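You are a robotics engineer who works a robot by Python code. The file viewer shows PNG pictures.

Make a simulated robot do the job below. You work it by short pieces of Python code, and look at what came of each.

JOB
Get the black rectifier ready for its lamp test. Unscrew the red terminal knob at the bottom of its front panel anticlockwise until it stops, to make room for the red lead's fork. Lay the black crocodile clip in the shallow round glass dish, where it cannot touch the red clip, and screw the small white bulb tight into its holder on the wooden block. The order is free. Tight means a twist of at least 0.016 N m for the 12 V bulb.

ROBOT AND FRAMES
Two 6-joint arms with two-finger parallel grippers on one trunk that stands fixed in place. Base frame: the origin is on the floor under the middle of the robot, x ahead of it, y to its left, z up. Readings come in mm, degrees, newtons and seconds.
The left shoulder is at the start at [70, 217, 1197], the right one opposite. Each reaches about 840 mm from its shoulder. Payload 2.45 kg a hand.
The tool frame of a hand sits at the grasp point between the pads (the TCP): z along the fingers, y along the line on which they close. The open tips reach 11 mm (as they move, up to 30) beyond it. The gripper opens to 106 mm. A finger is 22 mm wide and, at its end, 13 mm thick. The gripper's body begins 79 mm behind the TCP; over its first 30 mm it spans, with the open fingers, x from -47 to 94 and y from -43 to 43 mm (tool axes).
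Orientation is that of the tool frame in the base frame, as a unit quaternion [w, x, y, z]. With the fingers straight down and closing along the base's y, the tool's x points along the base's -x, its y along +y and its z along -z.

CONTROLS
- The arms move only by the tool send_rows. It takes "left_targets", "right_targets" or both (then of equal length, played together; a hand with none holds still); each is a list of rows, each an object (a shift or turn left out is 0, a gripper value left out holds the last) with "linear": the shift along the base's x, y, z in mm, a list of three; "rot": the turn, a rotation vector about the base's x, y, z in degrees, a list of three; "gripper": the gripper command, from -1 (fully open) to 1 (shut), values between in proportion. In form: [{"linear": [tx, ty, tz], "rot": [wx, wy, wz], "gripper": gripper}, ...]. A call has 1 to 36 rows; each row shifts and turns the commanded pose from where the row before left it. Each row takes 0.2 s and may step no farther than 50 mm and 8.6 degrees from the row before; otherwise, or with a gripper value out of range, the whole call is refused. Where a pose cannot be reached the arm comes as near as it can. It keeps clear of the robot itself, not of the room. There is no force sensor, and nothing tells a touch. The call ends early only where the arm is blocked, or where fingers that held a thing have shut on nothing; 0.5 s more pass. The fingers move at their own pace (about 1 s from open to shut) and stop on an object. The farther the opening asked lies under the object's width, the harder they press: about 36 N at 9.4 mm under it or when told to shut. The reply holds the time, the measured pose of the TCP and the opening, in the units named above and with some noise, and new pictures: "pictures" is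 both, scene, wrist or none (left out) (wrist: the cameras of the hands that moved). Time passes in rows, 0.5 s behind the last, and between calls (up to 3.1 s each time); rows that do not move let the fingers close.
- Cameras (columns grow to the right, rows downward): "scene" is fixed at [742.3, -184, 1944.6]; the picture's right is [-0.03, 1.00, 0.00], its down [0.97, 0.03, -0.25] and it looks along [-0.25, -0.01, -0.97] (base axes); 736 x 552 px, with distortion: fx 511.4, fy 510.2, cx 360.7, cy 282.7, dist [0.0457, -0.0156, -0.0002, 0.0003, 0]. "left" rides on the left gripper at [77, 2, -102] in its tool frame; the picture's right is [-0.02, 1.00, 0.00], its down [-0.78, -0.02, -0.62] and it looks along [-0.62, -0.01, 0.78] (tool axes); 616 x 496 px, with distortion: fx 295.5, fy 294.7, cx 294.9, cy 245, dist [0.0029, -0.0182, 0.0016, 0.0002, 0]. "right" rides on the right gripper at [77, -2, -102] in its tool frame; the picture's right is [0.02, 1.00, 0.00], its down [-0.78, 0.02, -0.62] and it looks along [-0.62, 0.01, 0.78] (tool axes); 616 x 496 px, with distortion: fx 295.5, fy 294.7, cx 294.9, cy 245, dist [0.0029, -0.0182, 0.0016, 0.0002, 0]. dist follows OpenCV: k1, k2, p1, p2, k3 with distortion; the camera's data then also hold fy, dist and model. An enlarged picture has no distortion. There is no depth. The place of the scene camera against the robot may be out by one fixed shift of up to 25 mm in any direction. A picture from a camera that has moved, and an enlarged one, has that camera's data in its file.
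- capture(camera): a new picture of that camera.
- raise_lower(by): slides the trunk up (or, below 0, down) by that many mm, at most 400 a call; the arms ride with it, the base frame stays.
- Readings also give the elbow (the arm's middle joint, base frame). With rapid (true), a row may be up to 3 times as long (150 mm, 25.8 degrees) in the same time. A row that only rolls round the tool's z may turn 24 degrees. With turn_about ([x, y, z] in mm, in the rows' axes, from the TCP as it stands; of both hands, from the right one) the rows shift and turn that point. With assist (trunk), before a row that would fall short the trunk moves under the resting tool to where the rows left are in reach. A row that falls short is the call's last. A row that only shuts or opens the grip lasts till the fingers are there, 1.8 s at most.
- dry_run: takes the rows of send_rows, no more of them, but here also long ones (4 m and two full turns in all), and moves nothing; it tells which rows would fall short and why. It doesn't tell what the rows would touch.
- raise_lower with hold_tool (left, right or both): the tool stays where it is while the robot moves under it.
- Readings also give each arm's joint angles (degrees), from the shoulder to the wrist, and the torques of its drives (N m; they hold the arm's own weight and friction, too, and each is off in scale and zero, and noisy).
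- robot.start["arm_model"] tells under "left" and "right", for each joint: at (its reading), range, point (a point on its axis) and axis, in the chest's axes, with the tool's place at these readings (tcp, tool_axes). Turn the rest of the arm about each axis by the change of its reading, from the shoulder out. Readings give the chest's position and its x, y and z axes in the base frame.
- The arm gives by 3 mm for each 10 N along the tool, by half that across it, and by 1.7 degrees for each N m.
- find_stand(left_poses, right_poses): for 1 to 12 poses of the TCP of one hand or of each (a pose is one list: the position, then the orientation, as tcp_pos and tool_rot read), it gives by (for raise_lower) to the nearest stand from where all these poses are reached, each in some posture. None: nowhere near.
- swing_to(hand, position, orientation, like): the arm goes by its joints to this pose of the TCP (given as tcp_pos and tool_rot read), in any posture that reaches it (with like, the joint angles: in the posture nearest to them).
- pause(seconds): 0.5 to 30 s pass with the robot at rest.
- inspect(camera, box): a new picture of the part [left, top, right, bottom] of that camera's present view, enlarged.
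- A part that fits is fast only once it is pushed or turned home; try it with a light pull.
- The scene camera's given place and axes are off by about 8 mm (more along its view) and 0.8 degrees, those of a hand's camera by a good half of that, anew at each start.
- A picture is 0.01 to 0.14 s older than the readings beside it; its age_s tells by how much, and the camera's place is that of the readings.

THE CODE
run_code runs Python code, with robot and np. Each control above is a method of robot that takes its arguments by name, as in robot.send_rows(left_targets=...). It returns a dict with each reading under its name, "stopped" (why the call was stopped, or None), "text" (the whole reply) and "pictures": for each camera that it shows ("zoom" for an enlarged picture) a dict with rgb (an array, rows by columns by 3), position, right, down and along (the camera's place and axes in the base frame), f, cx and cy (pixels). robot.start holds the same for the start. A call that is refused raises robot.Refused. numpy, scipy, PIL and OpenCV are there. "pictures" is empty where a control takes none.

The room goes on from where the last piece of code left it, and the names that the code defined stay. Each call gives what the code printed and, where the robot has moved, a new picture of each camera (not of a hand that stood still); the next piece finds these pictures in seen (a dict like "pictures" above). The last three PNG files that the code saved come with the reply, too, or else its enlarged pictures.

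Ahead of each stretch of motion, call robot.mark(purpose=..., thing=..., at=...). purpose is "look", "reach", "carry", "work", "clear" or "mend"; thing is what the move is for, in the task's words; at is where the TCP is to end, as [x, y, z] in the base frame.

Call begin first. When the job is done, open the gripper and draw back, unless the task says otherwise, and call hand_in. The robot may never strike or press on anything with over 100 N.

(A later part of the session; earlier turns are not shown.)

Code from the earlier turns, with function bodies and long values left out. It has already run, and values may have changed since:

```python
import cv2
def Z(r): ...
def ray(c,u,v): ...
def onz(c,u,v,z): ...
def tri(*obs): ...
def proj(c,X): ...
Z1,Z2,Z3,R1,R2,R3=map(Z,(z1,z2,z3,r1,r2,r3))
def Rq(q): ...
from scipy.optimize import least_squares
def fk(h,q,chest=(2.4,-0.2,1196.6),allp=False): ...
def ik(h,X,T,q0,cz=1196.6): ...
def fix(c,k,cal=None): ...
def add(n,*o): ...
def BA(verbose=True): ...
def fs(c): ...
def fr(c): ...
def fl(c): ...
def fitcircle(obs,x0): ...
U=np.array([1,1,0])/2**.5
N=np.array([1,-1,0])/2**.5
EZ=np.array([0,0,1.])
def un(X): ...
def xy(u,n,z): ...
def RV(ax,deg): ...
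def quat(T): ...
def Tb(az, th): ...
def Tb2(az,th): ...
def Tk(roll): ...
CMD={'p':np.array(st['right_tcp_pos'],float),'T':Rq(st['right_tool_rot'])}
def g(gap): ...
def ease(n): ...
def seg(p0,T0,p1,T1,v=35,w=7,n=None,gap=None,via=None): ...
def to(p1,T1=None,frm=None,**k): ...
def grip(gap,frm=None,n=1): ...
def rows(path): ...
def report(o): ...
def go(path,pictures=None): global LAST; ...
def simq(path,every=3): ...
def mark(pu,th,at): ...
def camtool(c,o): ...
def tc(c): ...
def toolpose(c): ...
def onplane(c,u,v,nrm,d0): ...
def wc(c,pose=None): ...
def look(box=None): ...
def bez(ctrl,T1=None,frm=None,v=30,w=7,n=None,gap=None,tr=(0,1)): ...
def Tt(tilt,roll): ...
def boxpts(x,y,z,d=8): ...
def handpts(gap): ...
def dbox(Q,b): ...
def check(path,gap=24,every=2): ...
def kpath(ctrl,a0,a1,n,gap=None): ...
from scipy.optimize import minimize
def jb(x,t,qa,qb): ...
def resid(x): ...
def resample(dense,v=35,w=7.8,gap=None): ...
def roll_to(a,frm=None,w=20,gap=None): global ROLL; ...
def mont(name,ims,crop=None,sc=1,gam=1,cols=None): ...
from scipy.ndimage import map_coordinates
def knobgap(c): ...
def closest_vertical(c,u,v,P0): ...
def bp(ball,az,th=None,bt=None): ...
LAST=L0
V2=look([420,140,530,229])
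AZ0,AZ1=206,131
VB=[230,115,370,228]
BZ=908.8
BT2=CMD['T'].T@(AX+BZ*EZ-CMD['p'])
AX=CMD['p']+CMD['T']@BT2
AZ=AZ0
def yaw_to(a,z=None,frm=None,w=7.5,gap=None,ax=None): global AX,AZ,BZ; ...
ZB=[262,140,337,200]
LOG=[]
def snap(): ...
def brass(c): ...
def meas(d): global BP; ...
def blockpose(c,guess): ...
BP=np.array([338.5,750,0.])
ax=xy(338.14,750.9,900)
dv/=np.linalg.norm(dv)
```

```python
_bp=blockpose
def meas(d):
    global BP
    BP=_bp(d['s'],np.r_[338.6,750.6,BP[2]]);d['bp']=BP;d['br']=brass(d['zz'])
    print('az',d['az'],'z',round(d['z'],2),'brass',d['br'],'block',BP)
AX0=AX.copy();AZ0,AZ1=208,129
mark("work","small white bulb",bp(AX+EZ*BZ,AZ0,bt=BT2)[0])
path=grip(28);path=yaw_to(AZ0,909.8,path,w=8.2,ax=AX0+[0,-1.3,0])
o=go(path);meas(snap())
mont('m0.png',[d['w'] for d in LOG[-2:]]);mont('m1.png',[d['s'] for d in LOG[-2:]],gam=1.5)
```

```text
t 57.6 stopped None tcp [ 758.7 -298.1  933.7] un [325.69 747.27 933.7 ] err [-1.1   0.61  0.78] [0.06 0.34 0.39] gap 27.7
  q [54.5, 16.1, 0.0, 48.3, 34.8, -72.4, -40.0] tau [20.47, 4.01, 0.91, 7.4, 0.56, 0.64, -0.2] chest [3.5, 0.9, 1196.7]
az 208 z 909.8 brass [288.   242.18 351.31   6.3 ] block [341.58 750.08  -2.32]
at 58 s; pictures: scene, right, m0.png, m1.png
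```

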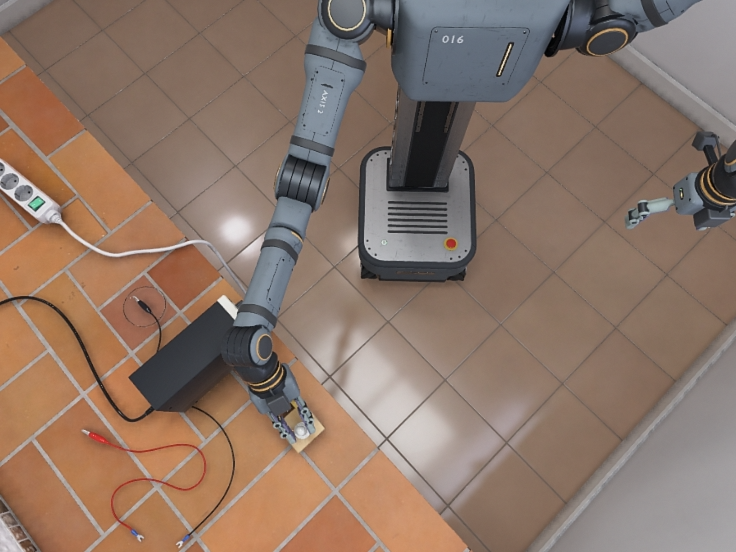

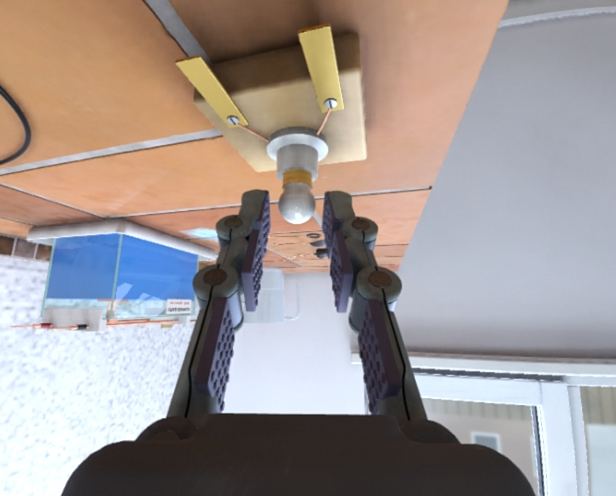

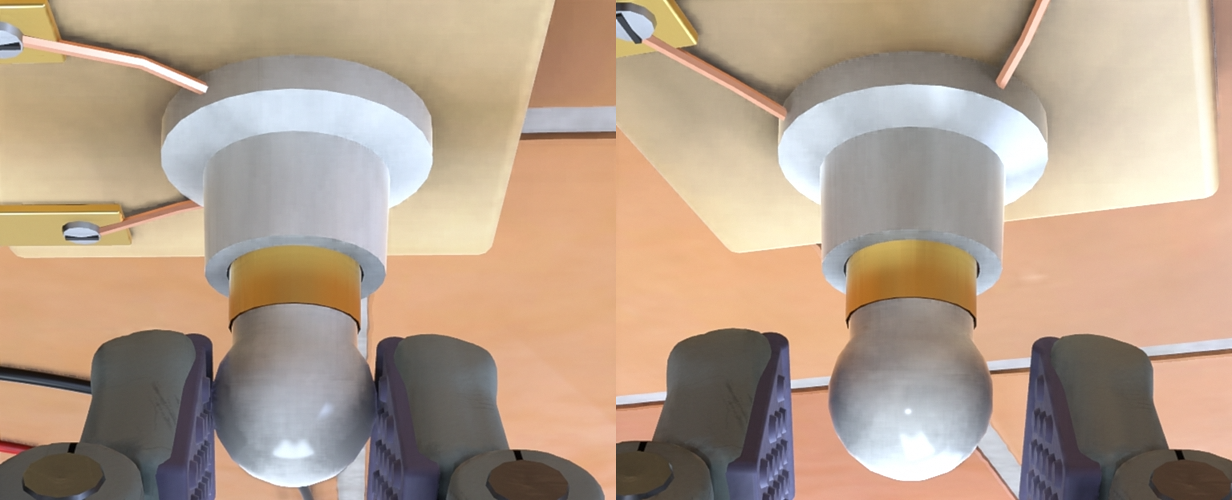

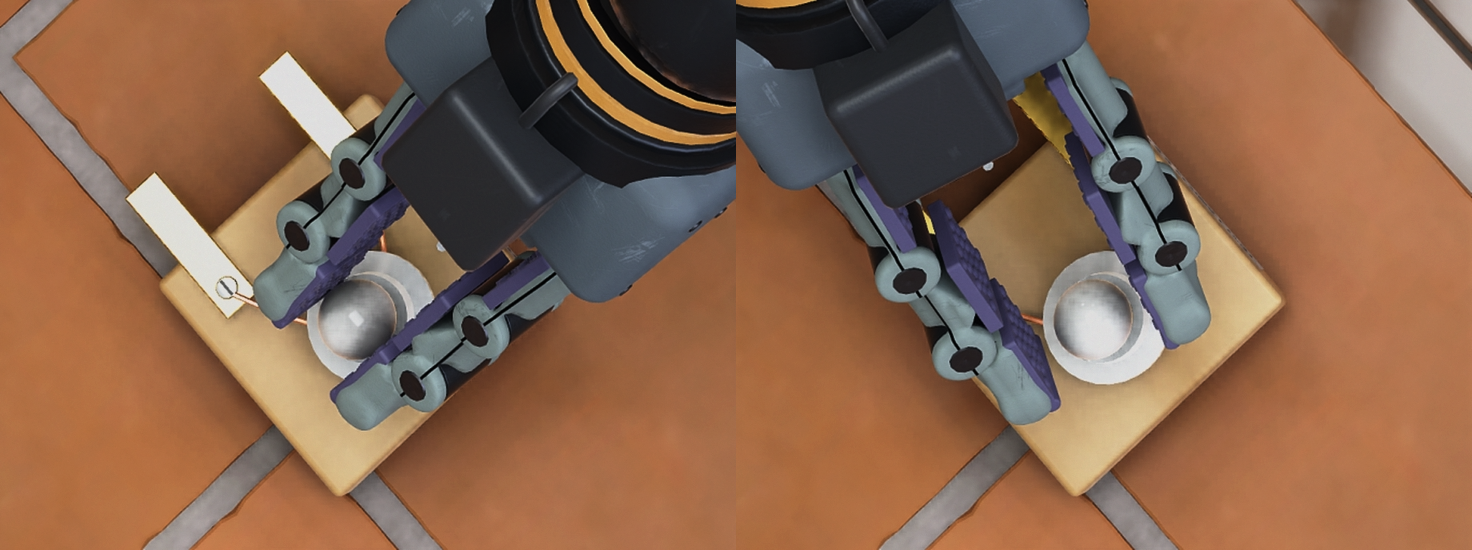

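```python
TOT=75
def stroke(parts,gap=17.7,press=2.0):
    global TOT
    z0=BZ;a0=AZ;b0=LOG[-1]['bp'][2]
    for i in range(parts):
        a=a0+(AZ1-a0)*(i+1)/parts;da=AZ-a;br0=LOG[-1]['br'][3]
        path=grip(gap) if i==0 else None
        go(yaw_to(a,z0-press-1.8*(a0-a)/360,path,w=8,ax=AX0));TOT+=da;meas(snap())
        print('   total',TOT,'sank',round(br0-LOG[-1]['br'][3],2),'expected',round(1.8*da/360,2))
        if BP[2]<-5 or br0-LOG[-1]['br'][3]<0.3*1.8*da/360: return False
    return True
def rewind():
    go(yaw_to(AZ0,909.2-1.8*TOT/360,grip(28),w=8.2,ax=AX0+[0,-1.3,0]));meas(snap())
    assert abs(LOG[-1]['br'][0]-288)<30
ok=stroke(2,press=2.3)
if ok:
    rewind();ok=stroke(2)
print(ok)
mont('m0.png',[d['zz'] for d in LOG[-6:]],(100,60,480,496),cols=3);mont('m1.png',[d['s'] for d in LOG[-2:]],gam=1.5)
```

```text
t 59.6 stopped None tcp [ 757.9 -290.2  933.1] un [330.71 741.12 933.1 ] err [-0.77 -0.54  2.68] [ 0.09 -0.49 -0.3 ] gap 18.6
  q [46.6, 5.6, 0.0, 63.9, -2.1, -70.5, 9.2] tau [17.1, 0.77, 0.92, 6.4, 0.2, 0.44, -0.14] chest [4.0, 0.5, 1196.5]
az 168.5 z 907.3 brass [289.   253.5  359.78   6.14] block [337.16 751.26  -3.46]
   total 114.5 sank 0.16 expected 0.2
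t 61.3 stopped None tcp [ 762.8 -283.1  932.2] un [339.2  739.56 932.2 ] err [ 0.07 -0.13  1.98] [-0.21 -0.31 -0.51] gap 18.6
  q [63.1, -4.3, 0.0, 33.9, -35.5, -73.9, 57.9] tau [19.48, -1.07, 1.01, 6.22, -0.07, -0.05, -0.14] chest [3.7, 1.8, 1195.7]
az 129.0 z 907.11 brass [289.   269.52 371.8    5.9 ] block [339.06 750.52  -3.94]
   total 154.0 sank 0.24 expected 0.2
t 64.4 stopped None tcp [ 758.4 -298.4  932. ] un [325.27 747.27 932.  ] err [-1.4   0.31  0.45] [-0.06 -0.06  0.31] gap 27.8
  q [54.3, 16.1, 0.0, 48.4, 34.9, -72.2, -40.2] tau [20.28, 4.27, 1.03, 7.05, 0.71, 0.46, -0.22] chest [3.5, 0.7, 1196.8]
numpy/_core/fromnumeric.py:3860: RuntimeWarning: Mean of empty slice.
  return _methods._mean(a, axis=axis, dtype=dtype,
numpy/_core/_methods.py:144: RuntimeWarning: invalid value encountered in scalar divide
  ret = ret.dtype.type(ret / rcount)
Traceback (most recent call last):
  File "code50", line 18, in <module>
    rewind();ok=stroke(2)
    ~~~~~~^^
  File "code50", line 14, in rewind
    go(yaw_to(AZ0,909.2-1.8*TOT/360,grip(28),w=8.2,ax=AX0+[0,-1.3,0]));meas(snap())
                                                                       ~~~~^^^^^^^^
  File "code49", line 5, in meas
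    BP=_bp(d['s'],np.r_[338.6,750.6,BP[2]]);d['bp']=BP;d['br']=brass(d['zz'])
                                                               ~~~~~^^^^^^^^^
  File "code47", line 4, in brass
    rowsum=(sat[100:420,180:400]>0.28).sum(1);r0=100+int(np.median(np.where(rowsum>200)[0]))
                                                     ~~~^^^^^^^^^^^^^^^^^^^^^^^^^^^^^^^^^^^^
ValueError: cannot convert float NaN to integer
at 64 s; pictures: scene, 161_zoom.png, 162_zoom.png, 163_zoom.png
```

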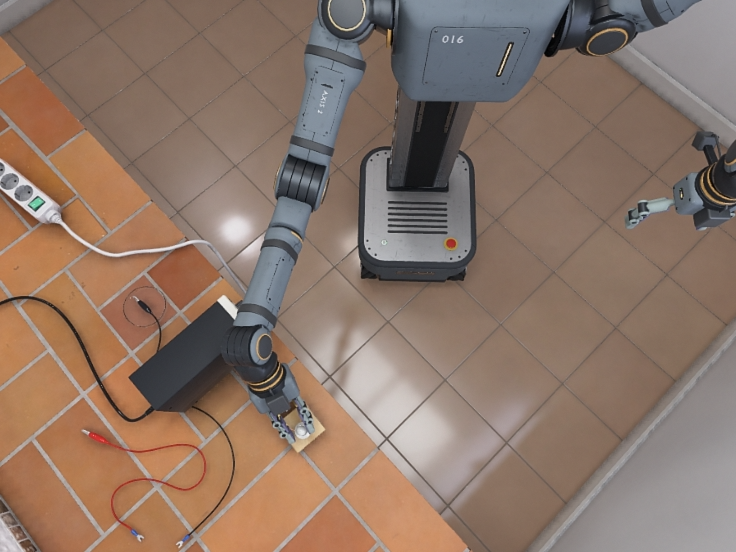

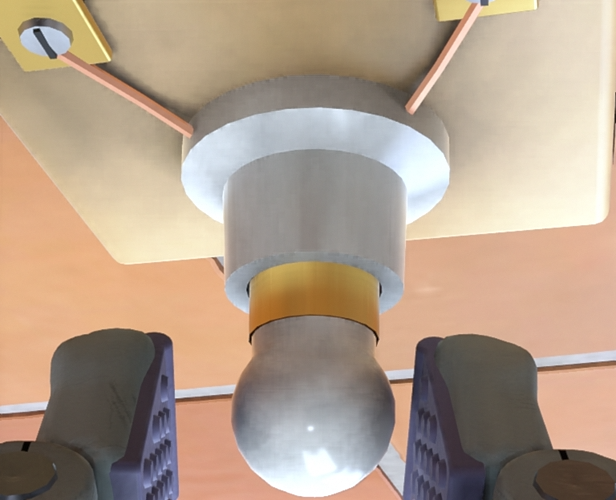

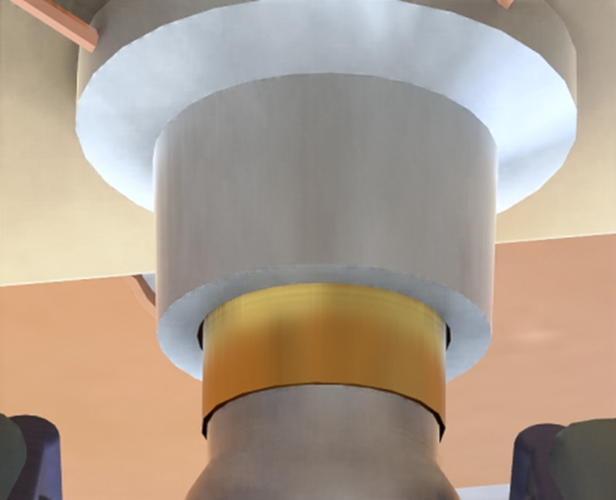

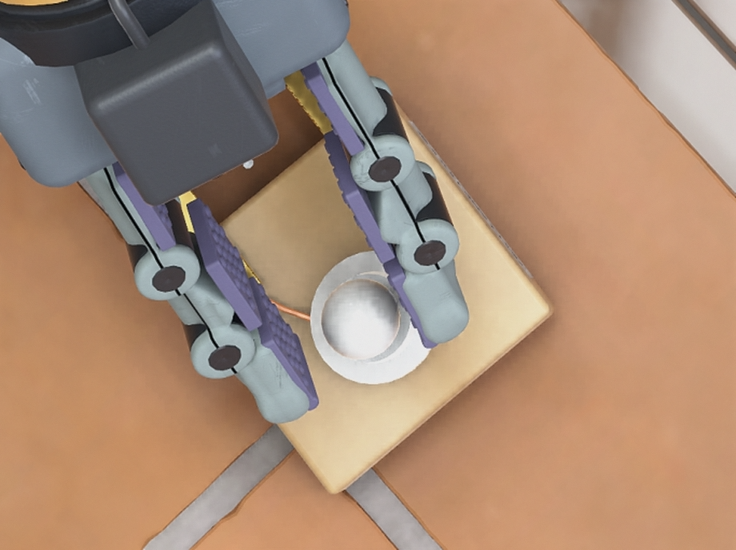

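```python
def brass(c):
    im=c['rgb'].astype(float);sat=(im[...,0]-im[...,2])/(im[...,0]+im[...,2]+1)
    nl,lab,stt,cen=cv2.connectedComponentsWithStats((sat[150:470,100:520]>0.36).astype('uint8'))
    k=1+np.argmax(stt[1:,4]);r0=int(cen[k][1])+150;cx=int(round(100+stt[k,0]+stt[k,2]/2))
    pr=sat[:,cx-20:cx+20].mean(1);th=0.17
    a=r0
    while pr[a]>th:a-=1
    b=r0
    while pr[b]>th:b+=1
    a=a+(th-pr[a])/(pr[a+1]-pr[a]);b=b-(th-pr[b])/(pr[b-1]-pr[b])
    return np.round([cx,a,b,(b-a)*140/c['f']],2)
print([brass(d['zz']).tolist() for d in LOG]);meas(LOG[-1])
def stroke(parts,gap=17.7,press=2.3,upto=None):
    global TOT,AX,BZ
    a0=AZ;b0=LOG[-1]['bp'][2];path=[]
    dy=(LOG[-1]['br'][0]-288)/17.3;assert abs(dy)<3.5
    if abs(dy)>0.7:
        AX=AX+dy*CMD['T'][:,1];path=[(*bp(AX+EZ*BZ,AZ,bt=BT2),None)]
    path=grip(gap,path);BZ-=press;path+=[(*bp(AX+EZ*BZ,AZ,bt=BT2),None)];z0=BZ;ax=AX+[0,1.0,0]
    for i in range(upto or parts):
        a=a0+(AZ1-a0)*(i+1)/parts;da=AZ-a;br0=LOG[-1]['br'][3]
        go(yaw_to(a,z0-1.8*(a0-a)/360,path,w=8,ax=ax));path=None;TOT+=da;meas(snap())
        print('   total',TOT,'sank',round(br0-LOG[-1]['br'][3],2),'expected',round(1.8*da/360,2))
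        if BP[2]<b0-5 or br0-LOG[-1]['br'][3]<0.3*1.8*da/360: return False
    return True
def rewind():
    go(yaw_to(AZ0,909.6-1.8*TOT/360,grip(28),w=8.2,ax=AX+[0,-1.0,0]));meas(snap())
ok=stroke(2);print(ok)
mont('m0.png',[d['w'] for d in LOG[-6:]],(100,100,500,496),cols=3);mont('m1.png',[d['s'] for d in LOG[-2:]],gam=1.5)
```

```text
[[287.0, 234.32, 349.82, 6.67], [288.0, 241.24, 354.34, 6.53], [288.0, 252.57, 361.68, 6.3], [288.0, 242.18, 351.31, 6.3], [287.0, 253.49, 359.74, 6.13], [287.0, 269.52, 371.78, 5.9], [324.0, 282.56, 384.63, 5.89]]
az 208 z 908.43 brass [324.   282.56 384.63   5.89] block [342.09 749.63  -5.75]
t 67.3 stopped None tcp [ 756.9 -288.5  931.3] un [331.21 739.21 931.3 ] err [-0.79 -0.38  2.25] [-0.23 -0.05 -0.3 ] gap 17.9
  q [46.3, 5.3, 0.0, 64.1, -2.5, -70.6, 9.2] tau [18.55, 2.82, 0.94, 6.9, -0.09, 0.82, -0.2] chest [2.1, 0.7, 1196.5]
az 168.5 z 905.93 brass [287.   299.44 398.35   5.71] block [339.41 749.84  -4.13]
   total 193.5 sank 0.18 expected 0.2
t 69.9 stopped None tcp [ 760.5 -281.3  931.6] un [338.85 736.66 931.6 ] err [-1.26  0.13  2.75] [0.19 0.15 0.11] gap 17.9
  q [62.6, -4.2, 0.0, 34.8, -34.7, -74.4, 56.9] tau [22.05, 0.81, 1.05, 7.68, -0.75, 0.42, -0.22] chest [4.3, 0.5, 1197.1]
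az 129.0 z 905.74 brass [288.   319.74 414.75   5.49] block [338.97 750.67  -5.76]
   total 233.0 sank 0.22 expected 0.2
True
at 70 s; pictures: scene, right, m0.png, m1.png
```

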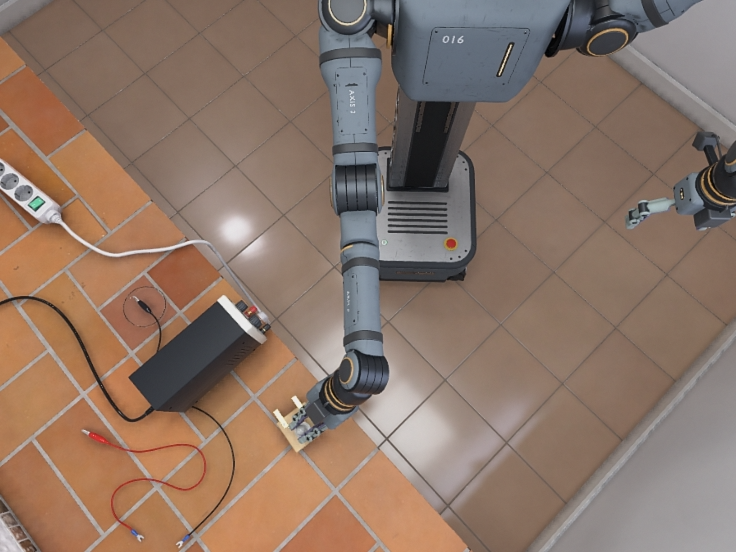

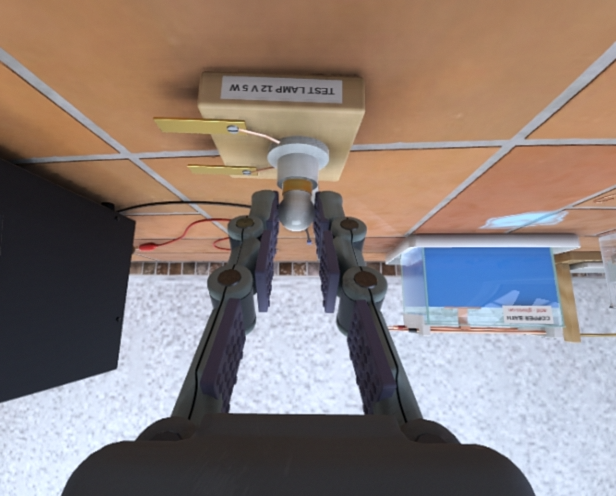

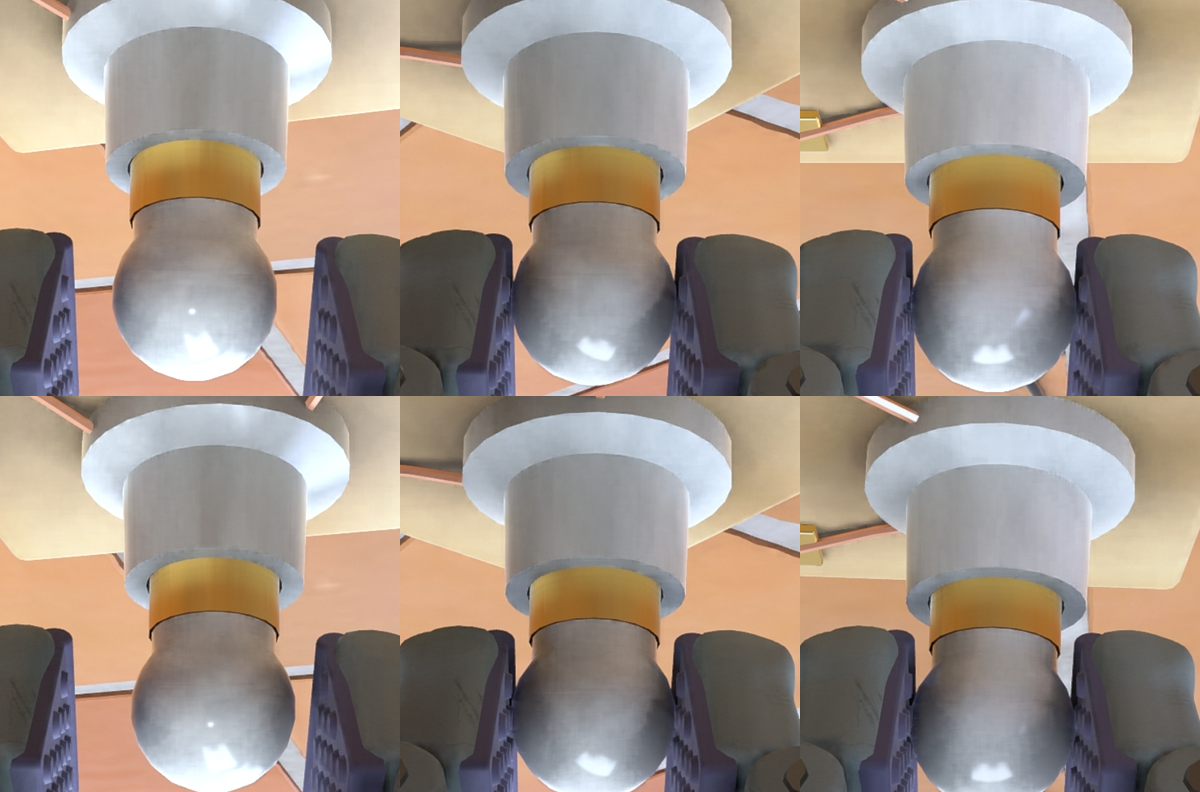

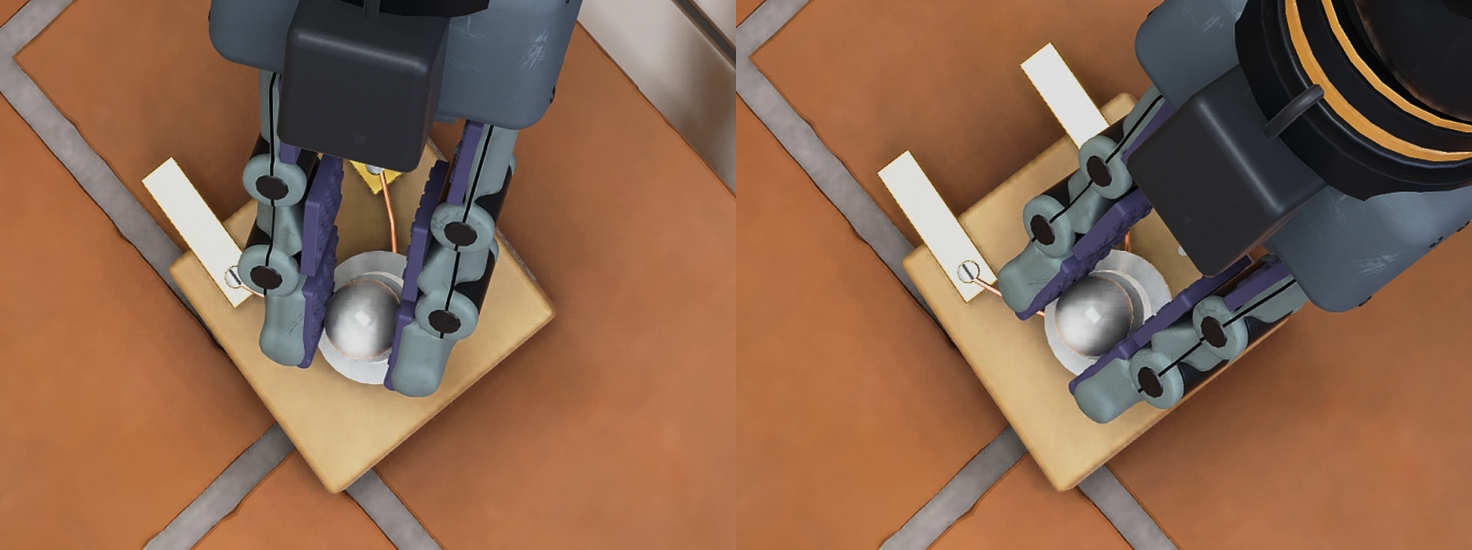

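```python
def stroke(parts,gap=17.0,press=3.0,upto=None):
    global TOT,AX,BZ
    a0=AZ;b0=LOG[-1]['bp'][2];path=[]
    dy=(LOG[-1]['br'][0]-288)/17.3;assert abs(dy)<3.5
    if abs(dy)>0.8:
        AX=AX+dy*CMD['T'][:,1];path=[(*bp(AX+EZ*BZ,AZ,bt=BT2),None)]
    path=grip(gap,path);BZ-=press;path+=[(*bp(AX+EZ*BZ,AZ,bt=BT2),None)];z0=BZ
    for i in range(upto or parts):
        a=a0+(AZ1-a0)*(i+1)/parts;da=AZ-a;br0=LOG[-1]['br'][3]
        go(yaw_to(a,z0-3*(a0-a)/360,path,w=8,ax=AX0));path=None;TOT+=da;meas(snap())
        print('   total',TOT,'sank',round(br0-LOG[-1]['br'][3],2),'expected',round(1.8*da/360,2))
        if BP[2]<b0-5 or br0-LOG[-1]['br'][3]<0.3*1.8*da/360: return False
    return True
def rewind():
    go(yaw_to(AZ0,909.8-1.8*TOT/360,grip(28),w=8.2,ax=AX0+[0,-0.5,0]));meas(snap())
VB=[230,125,370,238]
rewind();ok=stroke(3);print(ok)
mont('m0.png',[d['w'] for d in LOG[-4:]],(100,60,500,496),cols=4);mont('m1.png',[d['s'] for d in LOG[-4:]],(100,30,600,520),gam=1.5,cols=2)
```

```text
t 73.8 stopped None tcp [ 759.5 -296.9  932.9] un [327.11 746.99 932.9 ] err [-0.3   1.01  1.15] [ 0.04  0.   -0.03] gap 28.0
  q [54.2, 16.0, 0.0, 48.6, 34.6, -72.0, -39.6] tau [20.45, 3.27, 0.99, 7.26, 0.55, 0.63, -0.16] chest [2.9, 0.9, 1197.1]
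az 208 z 908.63 brass [299.   256.11 351.82   5.53] block [339.55 750.    -7.55]
t 75.9 stopped None tcp [ 757.9 -291.4  931.6] un [329.87 741.97 931.6 ] err [-0.54  0.91  3.07] [-0.08 -0.24 -0.11] gap 18.4
  q [46.4, 9.7, 0.0, 63.5, 11.2, -70.0, -6.2] tau [16.67, 2.0, 0.82, 6.14, 0.42, 0.31, -0.19] chest [2.8, 1.2, 1195.1]
az 181.66666666666666 z 905.42 brass [287.   272.35 366.07   5.41] block [338.89 750.33  -5.21]
   total 259.33333333333337 sank 0.12 expected 0.13
t 77.2 stopped None tcp [ 758.6 -284.8  931.1] un [335.03 737.8  931.1 ] err [-0.9   2.33  2.79] [ 0.12 -0.38 -0.2 ] gap 18.3
  q [48.7, 1.3, 0.0, 60.1, -15.1, -71.6, 24.2] tau [18.34, -0.05, 1.01, 6.31, 0.07, 0.37, -0.13] chest [3.1, 1.3, 1195.1]
az 155.33333333333334 z 905.2 brass [288.   282.85 374.44   5.29] block [338.99 750.18  -5.37]
   total 285.6666666666667 sank 0.12 expected 0.13
t 79.0 stopped None tcp [ 761.8 -280.6  928.9] un [340.26 737.09 928.9 ] err [-0.93  2.37  0.81] [-0.12  0.14 -0.12] gap 18.3
  q [64.1, -4.2, 0.0, 31.9, -35.2, -73.3, 58.1] tau [19.93, -0.85, 0.96, 6.06, -0.24, 0.55, -0.11] chest [2.5, 1.6, 1195.1]
az 129.0 z 904.98 brass [286.   305.79 394.83   5.14] block [331.35 749.39  -6.41]
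   total 312.0 sank 0.15 expected 0.13
True
at 79 s; pictures: scene, m0.png, m1.png
```

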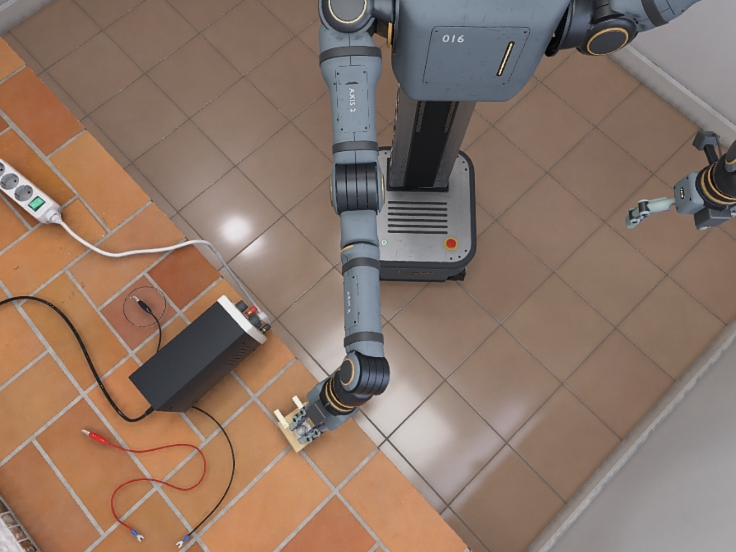

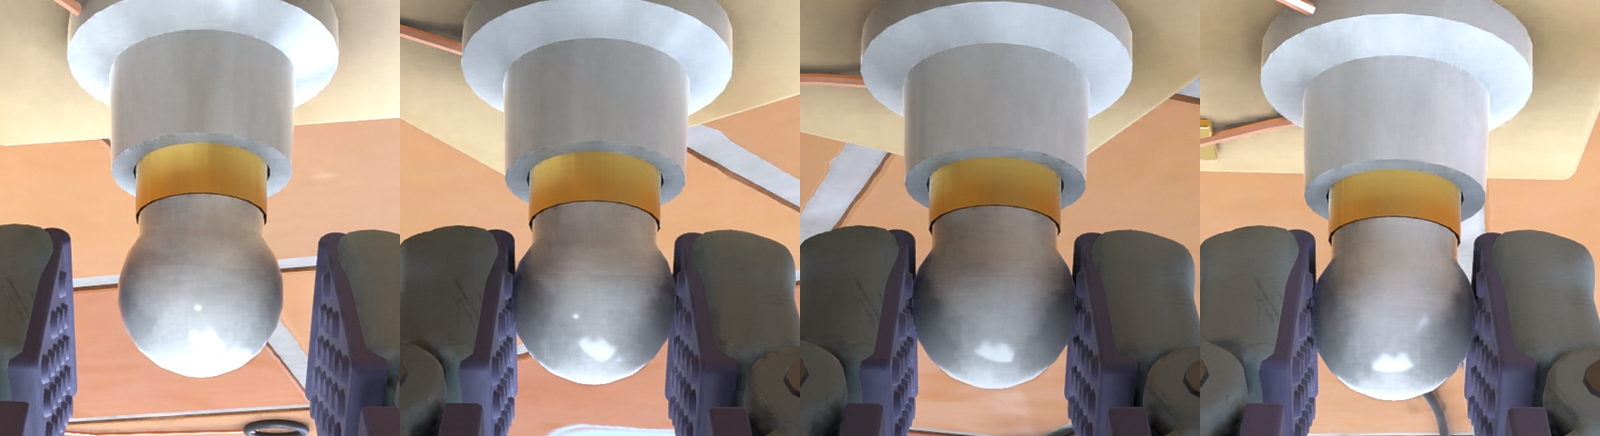

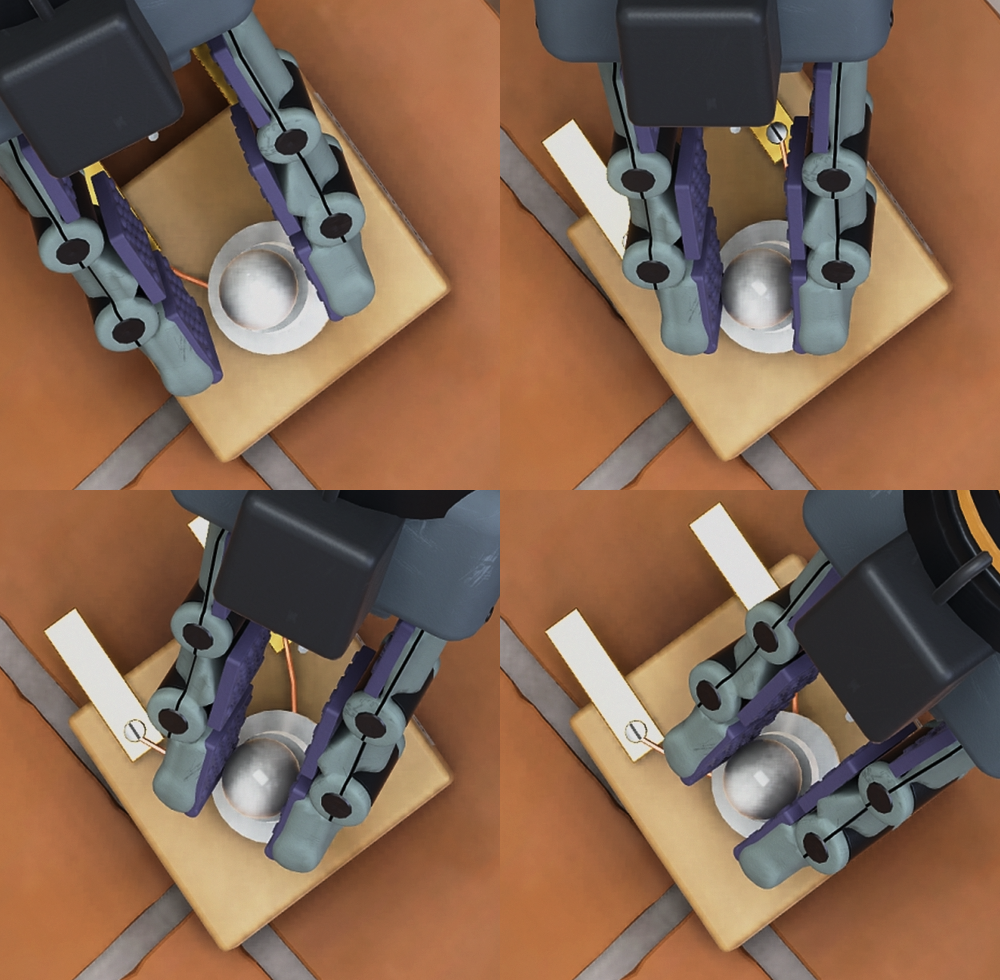

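```python
rewind();n0=len(LOG)-1;ok=stroke(3,press=3.3);print(ok)
mont('m0.png',[d['w'] for d in LOG[n0:]],(100,60,500,496),cols=4);mont('m1.png',[d['s'] for d in LOG[n0:]],(100,30,600,520),gam=1.5,cols=2)
```

```text
t 82.4 stopped None tcp [ 757.5 -298.   930. ] un [324.92 746.35 930.  ] err [-2.3  -0.09 -1.36] [-0.02  0.1   0.08] gap 28.1
  q [54.0, 16.0, 0.0, 48.7, 34.7, -72.1, -39.9] tau [20.33, 3.89, 0.99, 7.18, 0.65, 0.66, -0.16] chest [3.1, 1.0, 1196.0]
az 208 z 908.24 brass [302.   289.1  377.93   5.13] block [339.11 749.22  -8.41]
t 84.6 stopped None tcp [ 757.5 -291.1  930.6] un [329.79 741.47 930.6 ] err [-0.94  1.21  2.76] [-0.11 -0.24 -0.  ] gap 18.4
  q [46.4, 9.7, 0.0, 63.3, 11.5, -69.8, -6.4] tau [17.26, 1.9, 1.0, 6.78, 0.29, 0.52, -0.14] chest [2.7, 1.4, 1196.0]
az 181.66666666666666 z 904.72 brass [287.   293.38 380.75   5.04] block [339.41 750.87  -6.71]
   total 338.33333333333337 sank 0.09 expected 0.13
t 86.0 stopped None tcp [ 758.6 -286.7  931.1] un [333.68 739.14 931.1 ] err [-0.9   0.43  3.48] [-0.02 -0.35 -0.13] gap 17.8
  q [48.7, 1.4, 0.0, 59.8, -15.1, -71.4, 24.2] tau [18.37, -0.1, 0.92, 6.19, 0.05, 0.3, -0.12] chest [2.8, 1.5, 1196.0]
az 155.33333333333334 z 904.5 brass [287.   311.55 396.99   4.93] block [339.6  751.01  -6.62]
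   total 364.6666666666667 sank 0.11 expected 0.13
t 88.2 stopped None tcp [ 761.9 -281.5  929.1] un [339.69 737.8  929.1 ] err [-0.83  1.47  1.7 ] [0.1  0.19 0.07] gap 18.7
  q [63.4, -4.1, 0.0, 33.1, -34.7, -73.4, 57.4] tau [20.7, 1.25, 1.04, 7.61, -0.65, 0.32, -0.24] chest [4.0, -0.2, 1196.2]
az 129.0 z 904.28 brass [286.   333.1  417.     4.84] block [340.03 751.28 -11.87]
   total 391.0 sank 0.09 expected 0.13
True
at 88 s; pictures: scene, m0.png, m1.png
```

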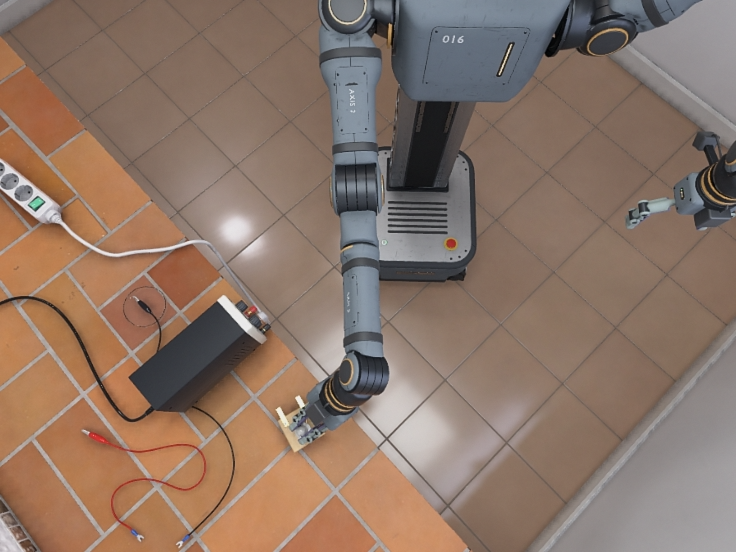

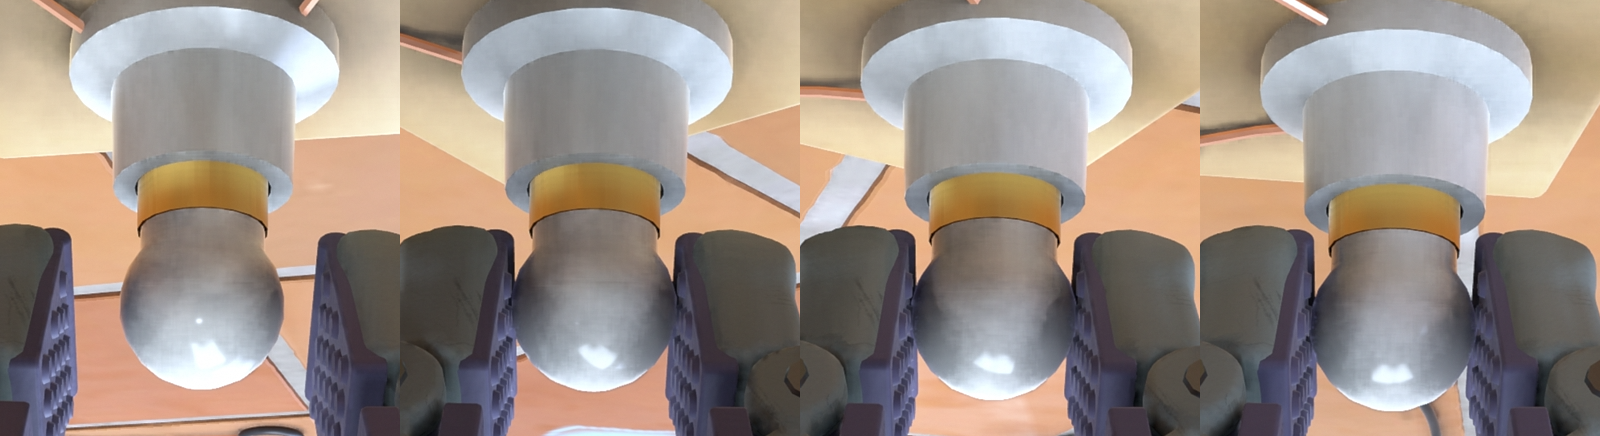

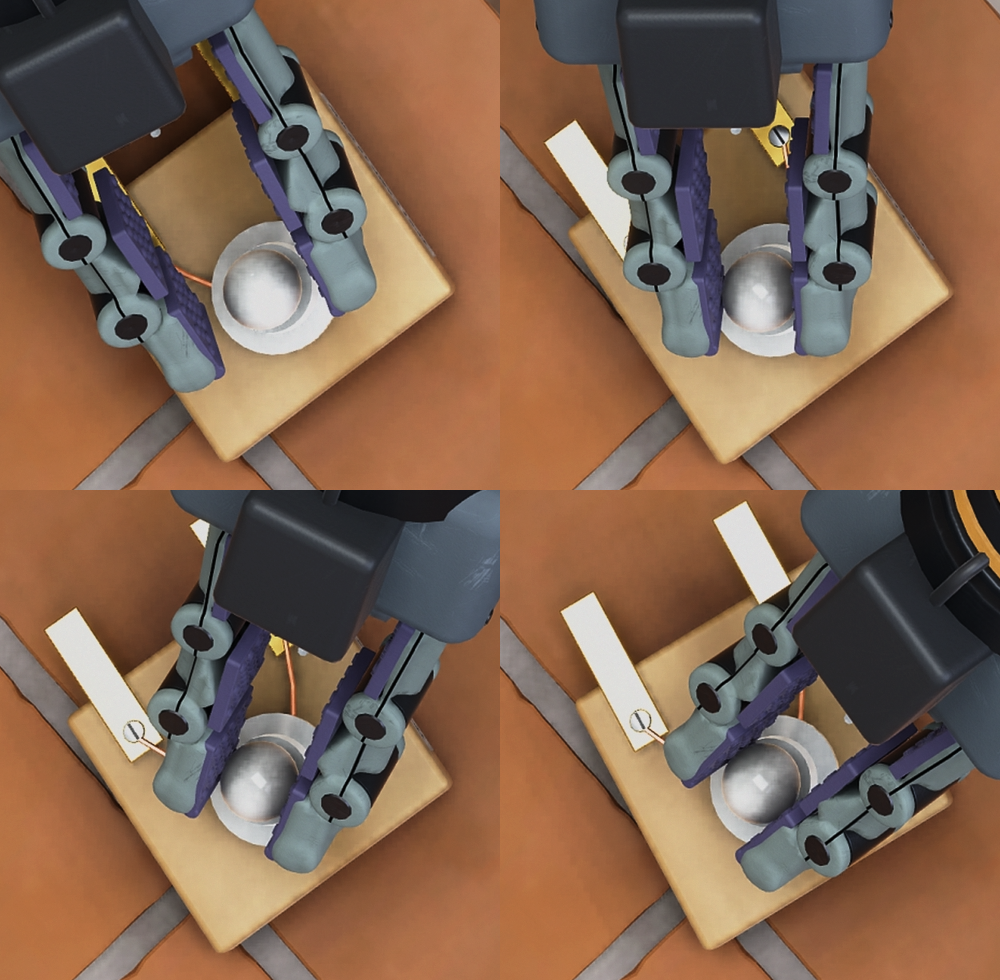

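```python
AX1=AX0+xy(0.7,0.2,0)
go(yaw_to(188,908.6,grip(28),w=8.2,ax=AX1+[0,-0.3,0]));meas(snap());n0=len(LOG)-1
free=np.array(LAST['right_joint torques'])
path=[];dy=(LOG[-1]['br'][0]-288)/17.3;assert abs(dy)<3.5
if abs(dy)>0.8:
    AX=AX+dy*CMD['T'][:,1];path=[(*bp(AX+EZ*BZ,AZ,bt=BT2),None)]
path=grip(16.6,path);BZ-=4.6;path+=[(*bp(AX+EZ*BZ,AZ,bt=BT2),None)]
go(yaw_to(AZ-8,BZ-0.4,path,w=8,ax=AX1));TOT+=8;meas(snap())
print('force est',(free-np.array(LAST['right_joint torques']))[[0,3,5]]/[0.7,0.47,0.155])
mont('m0.png',[d['w'] for d in LOG[n0:]],(100,60,500,496));mont('m1.png',[d['s'] for d in LOG[n0:]],(100,30,600,520),gam=1.5,cols=2)
```

```text
t 91.0 stopped None tcp [ 758.7 -293.1  931.4] un [329.23 743.73 931.4 ] err [-0.49  0.43 -0.32] [-0.    0.    0.06] gap 28.4
  q [47.5, 11.6, 0.0, 61.3, 17.7, -70.1, -14.0] tau [19.77, 2.8, 0.95, 7.28, 0.34, 0.76, -0.18] chest [3.0, 0.3, 1196.2]
az 188 z 908.6 brass [294.   280.23 363.92   4.83] block [338.43 751.2  -11.88]
t 92.5 stopped None tcp [ 757.5 -291.8  931.2] un [329.3  741.97 931.2 ] err [-1.58 -0.18  4.48] [ 0.18 -0.5   0.19] gap 18.5
  q [46.4, 9.4, 0.0, 63.1, 10.3, -69.3, -4.6] tau [15.68, 3.06, 0.8, 4.48, 0.08, -0.16, -0.21] chest [2.3, 2.9, 1195.9]
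az 180 z 903.6 brass [288.   286.99 371.44   4.88] block [339.31 751.37 -12.78]
force est [5.84 5.96 5.94]
at 93 s; pictures: scene, right, m0.png, m1.png
```

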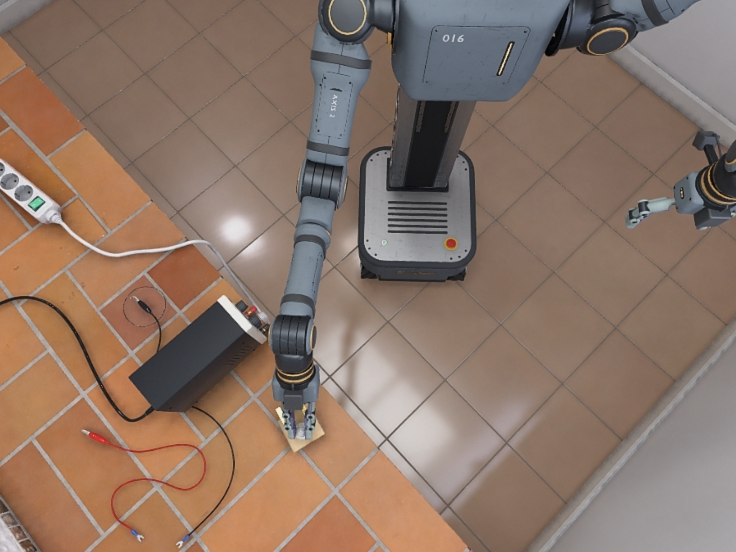

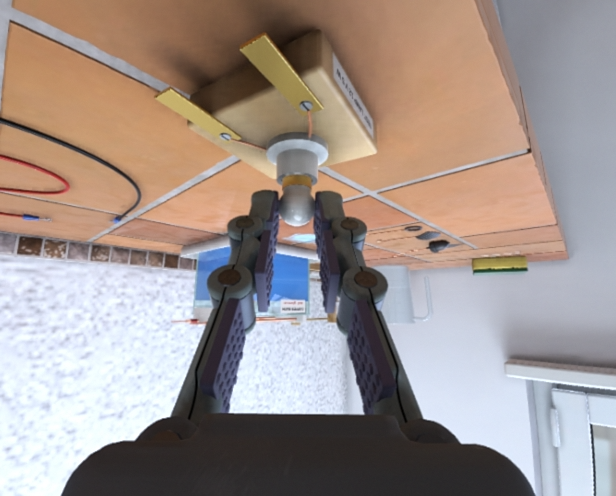

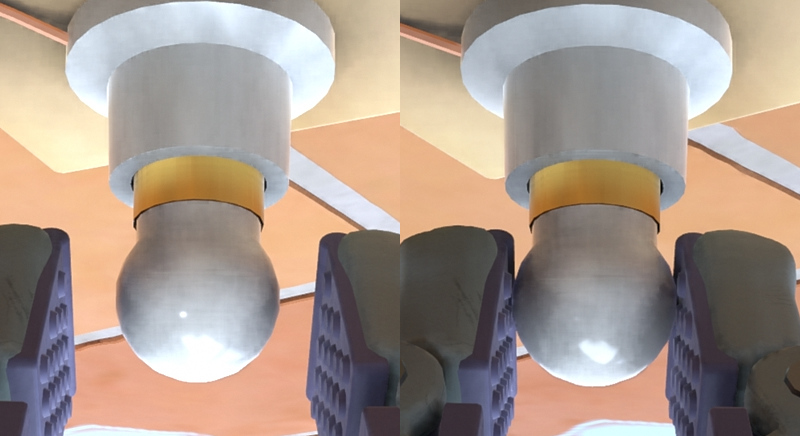

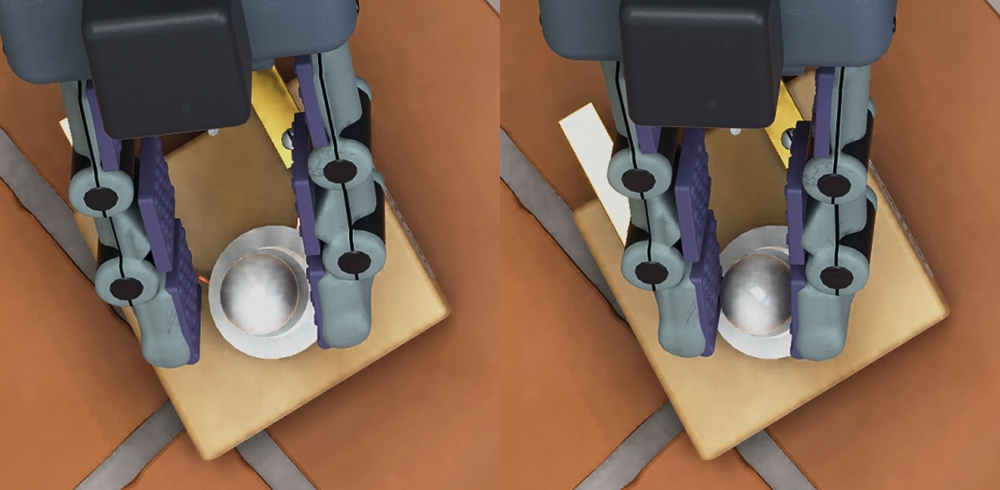

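```python
for i in range(2):
    go(yaw_to(AZ-12,BZ-0.5,w=8));TOT+=12;meas(snap())
    print('force est',(free-np.array(LAST['right_joint torques']))[[0,3,5]]/[0.7,0.47,0.155])
    if BP[2]<-15.5: break
mont('m0.png',[d['zz'] for d in LOG[n0:]],(130,230,450,480),2,0.8,cols=2);mont('m1.png',[d['s'] for d in LOG[n0:]],(100,30,600,520),gam=1.5,cols=2)
```

```text
t 93.7 stopped None tcp [ 759.2 -288.6  930.2] un [332.76 740.91 930.2 ] err [-0.13  0.61  3.98] [-0.16 -0.46  0.23] gap 18.5
  q [46.6, 5.5, 0.0, 63.2, -2.3, -69.8, 9.1] tau [16.05, 1.82, 0.77, 5.12, 0.18, -0.21, -0.07] chest [3.1, 1.5, 1197.6]
az 168 z 903.1 brass [288.   308.52 393.15   4.89] block [337.74 751.58 -12.51]
force est [5.31 4.6  6.26]
t 94.8 stopped None tcp [ 759.2 -288.4  928.2] un [332.91 740.77 928.2 ] err [-0.88 -1.5   2.48] [-0.21 -0.27  0.1 ] gap 18.8
  q [48.6, 1.7, 0.0, 59.9, -14.3, -70.9, 23.0] tau [17.22, 2.39, 0.97, 6.23, -0.3, 0.02, -0.12] chest [3.4, 1.7, 1197.6]
az 156 z 902.6 brass [287.   322.36 407.13   4.89] block [337.48 751.41 -16.39]
force est [3.64 2.23 4.77]
at 95 s; pictures: scene, right, m0.png, m1.png
```

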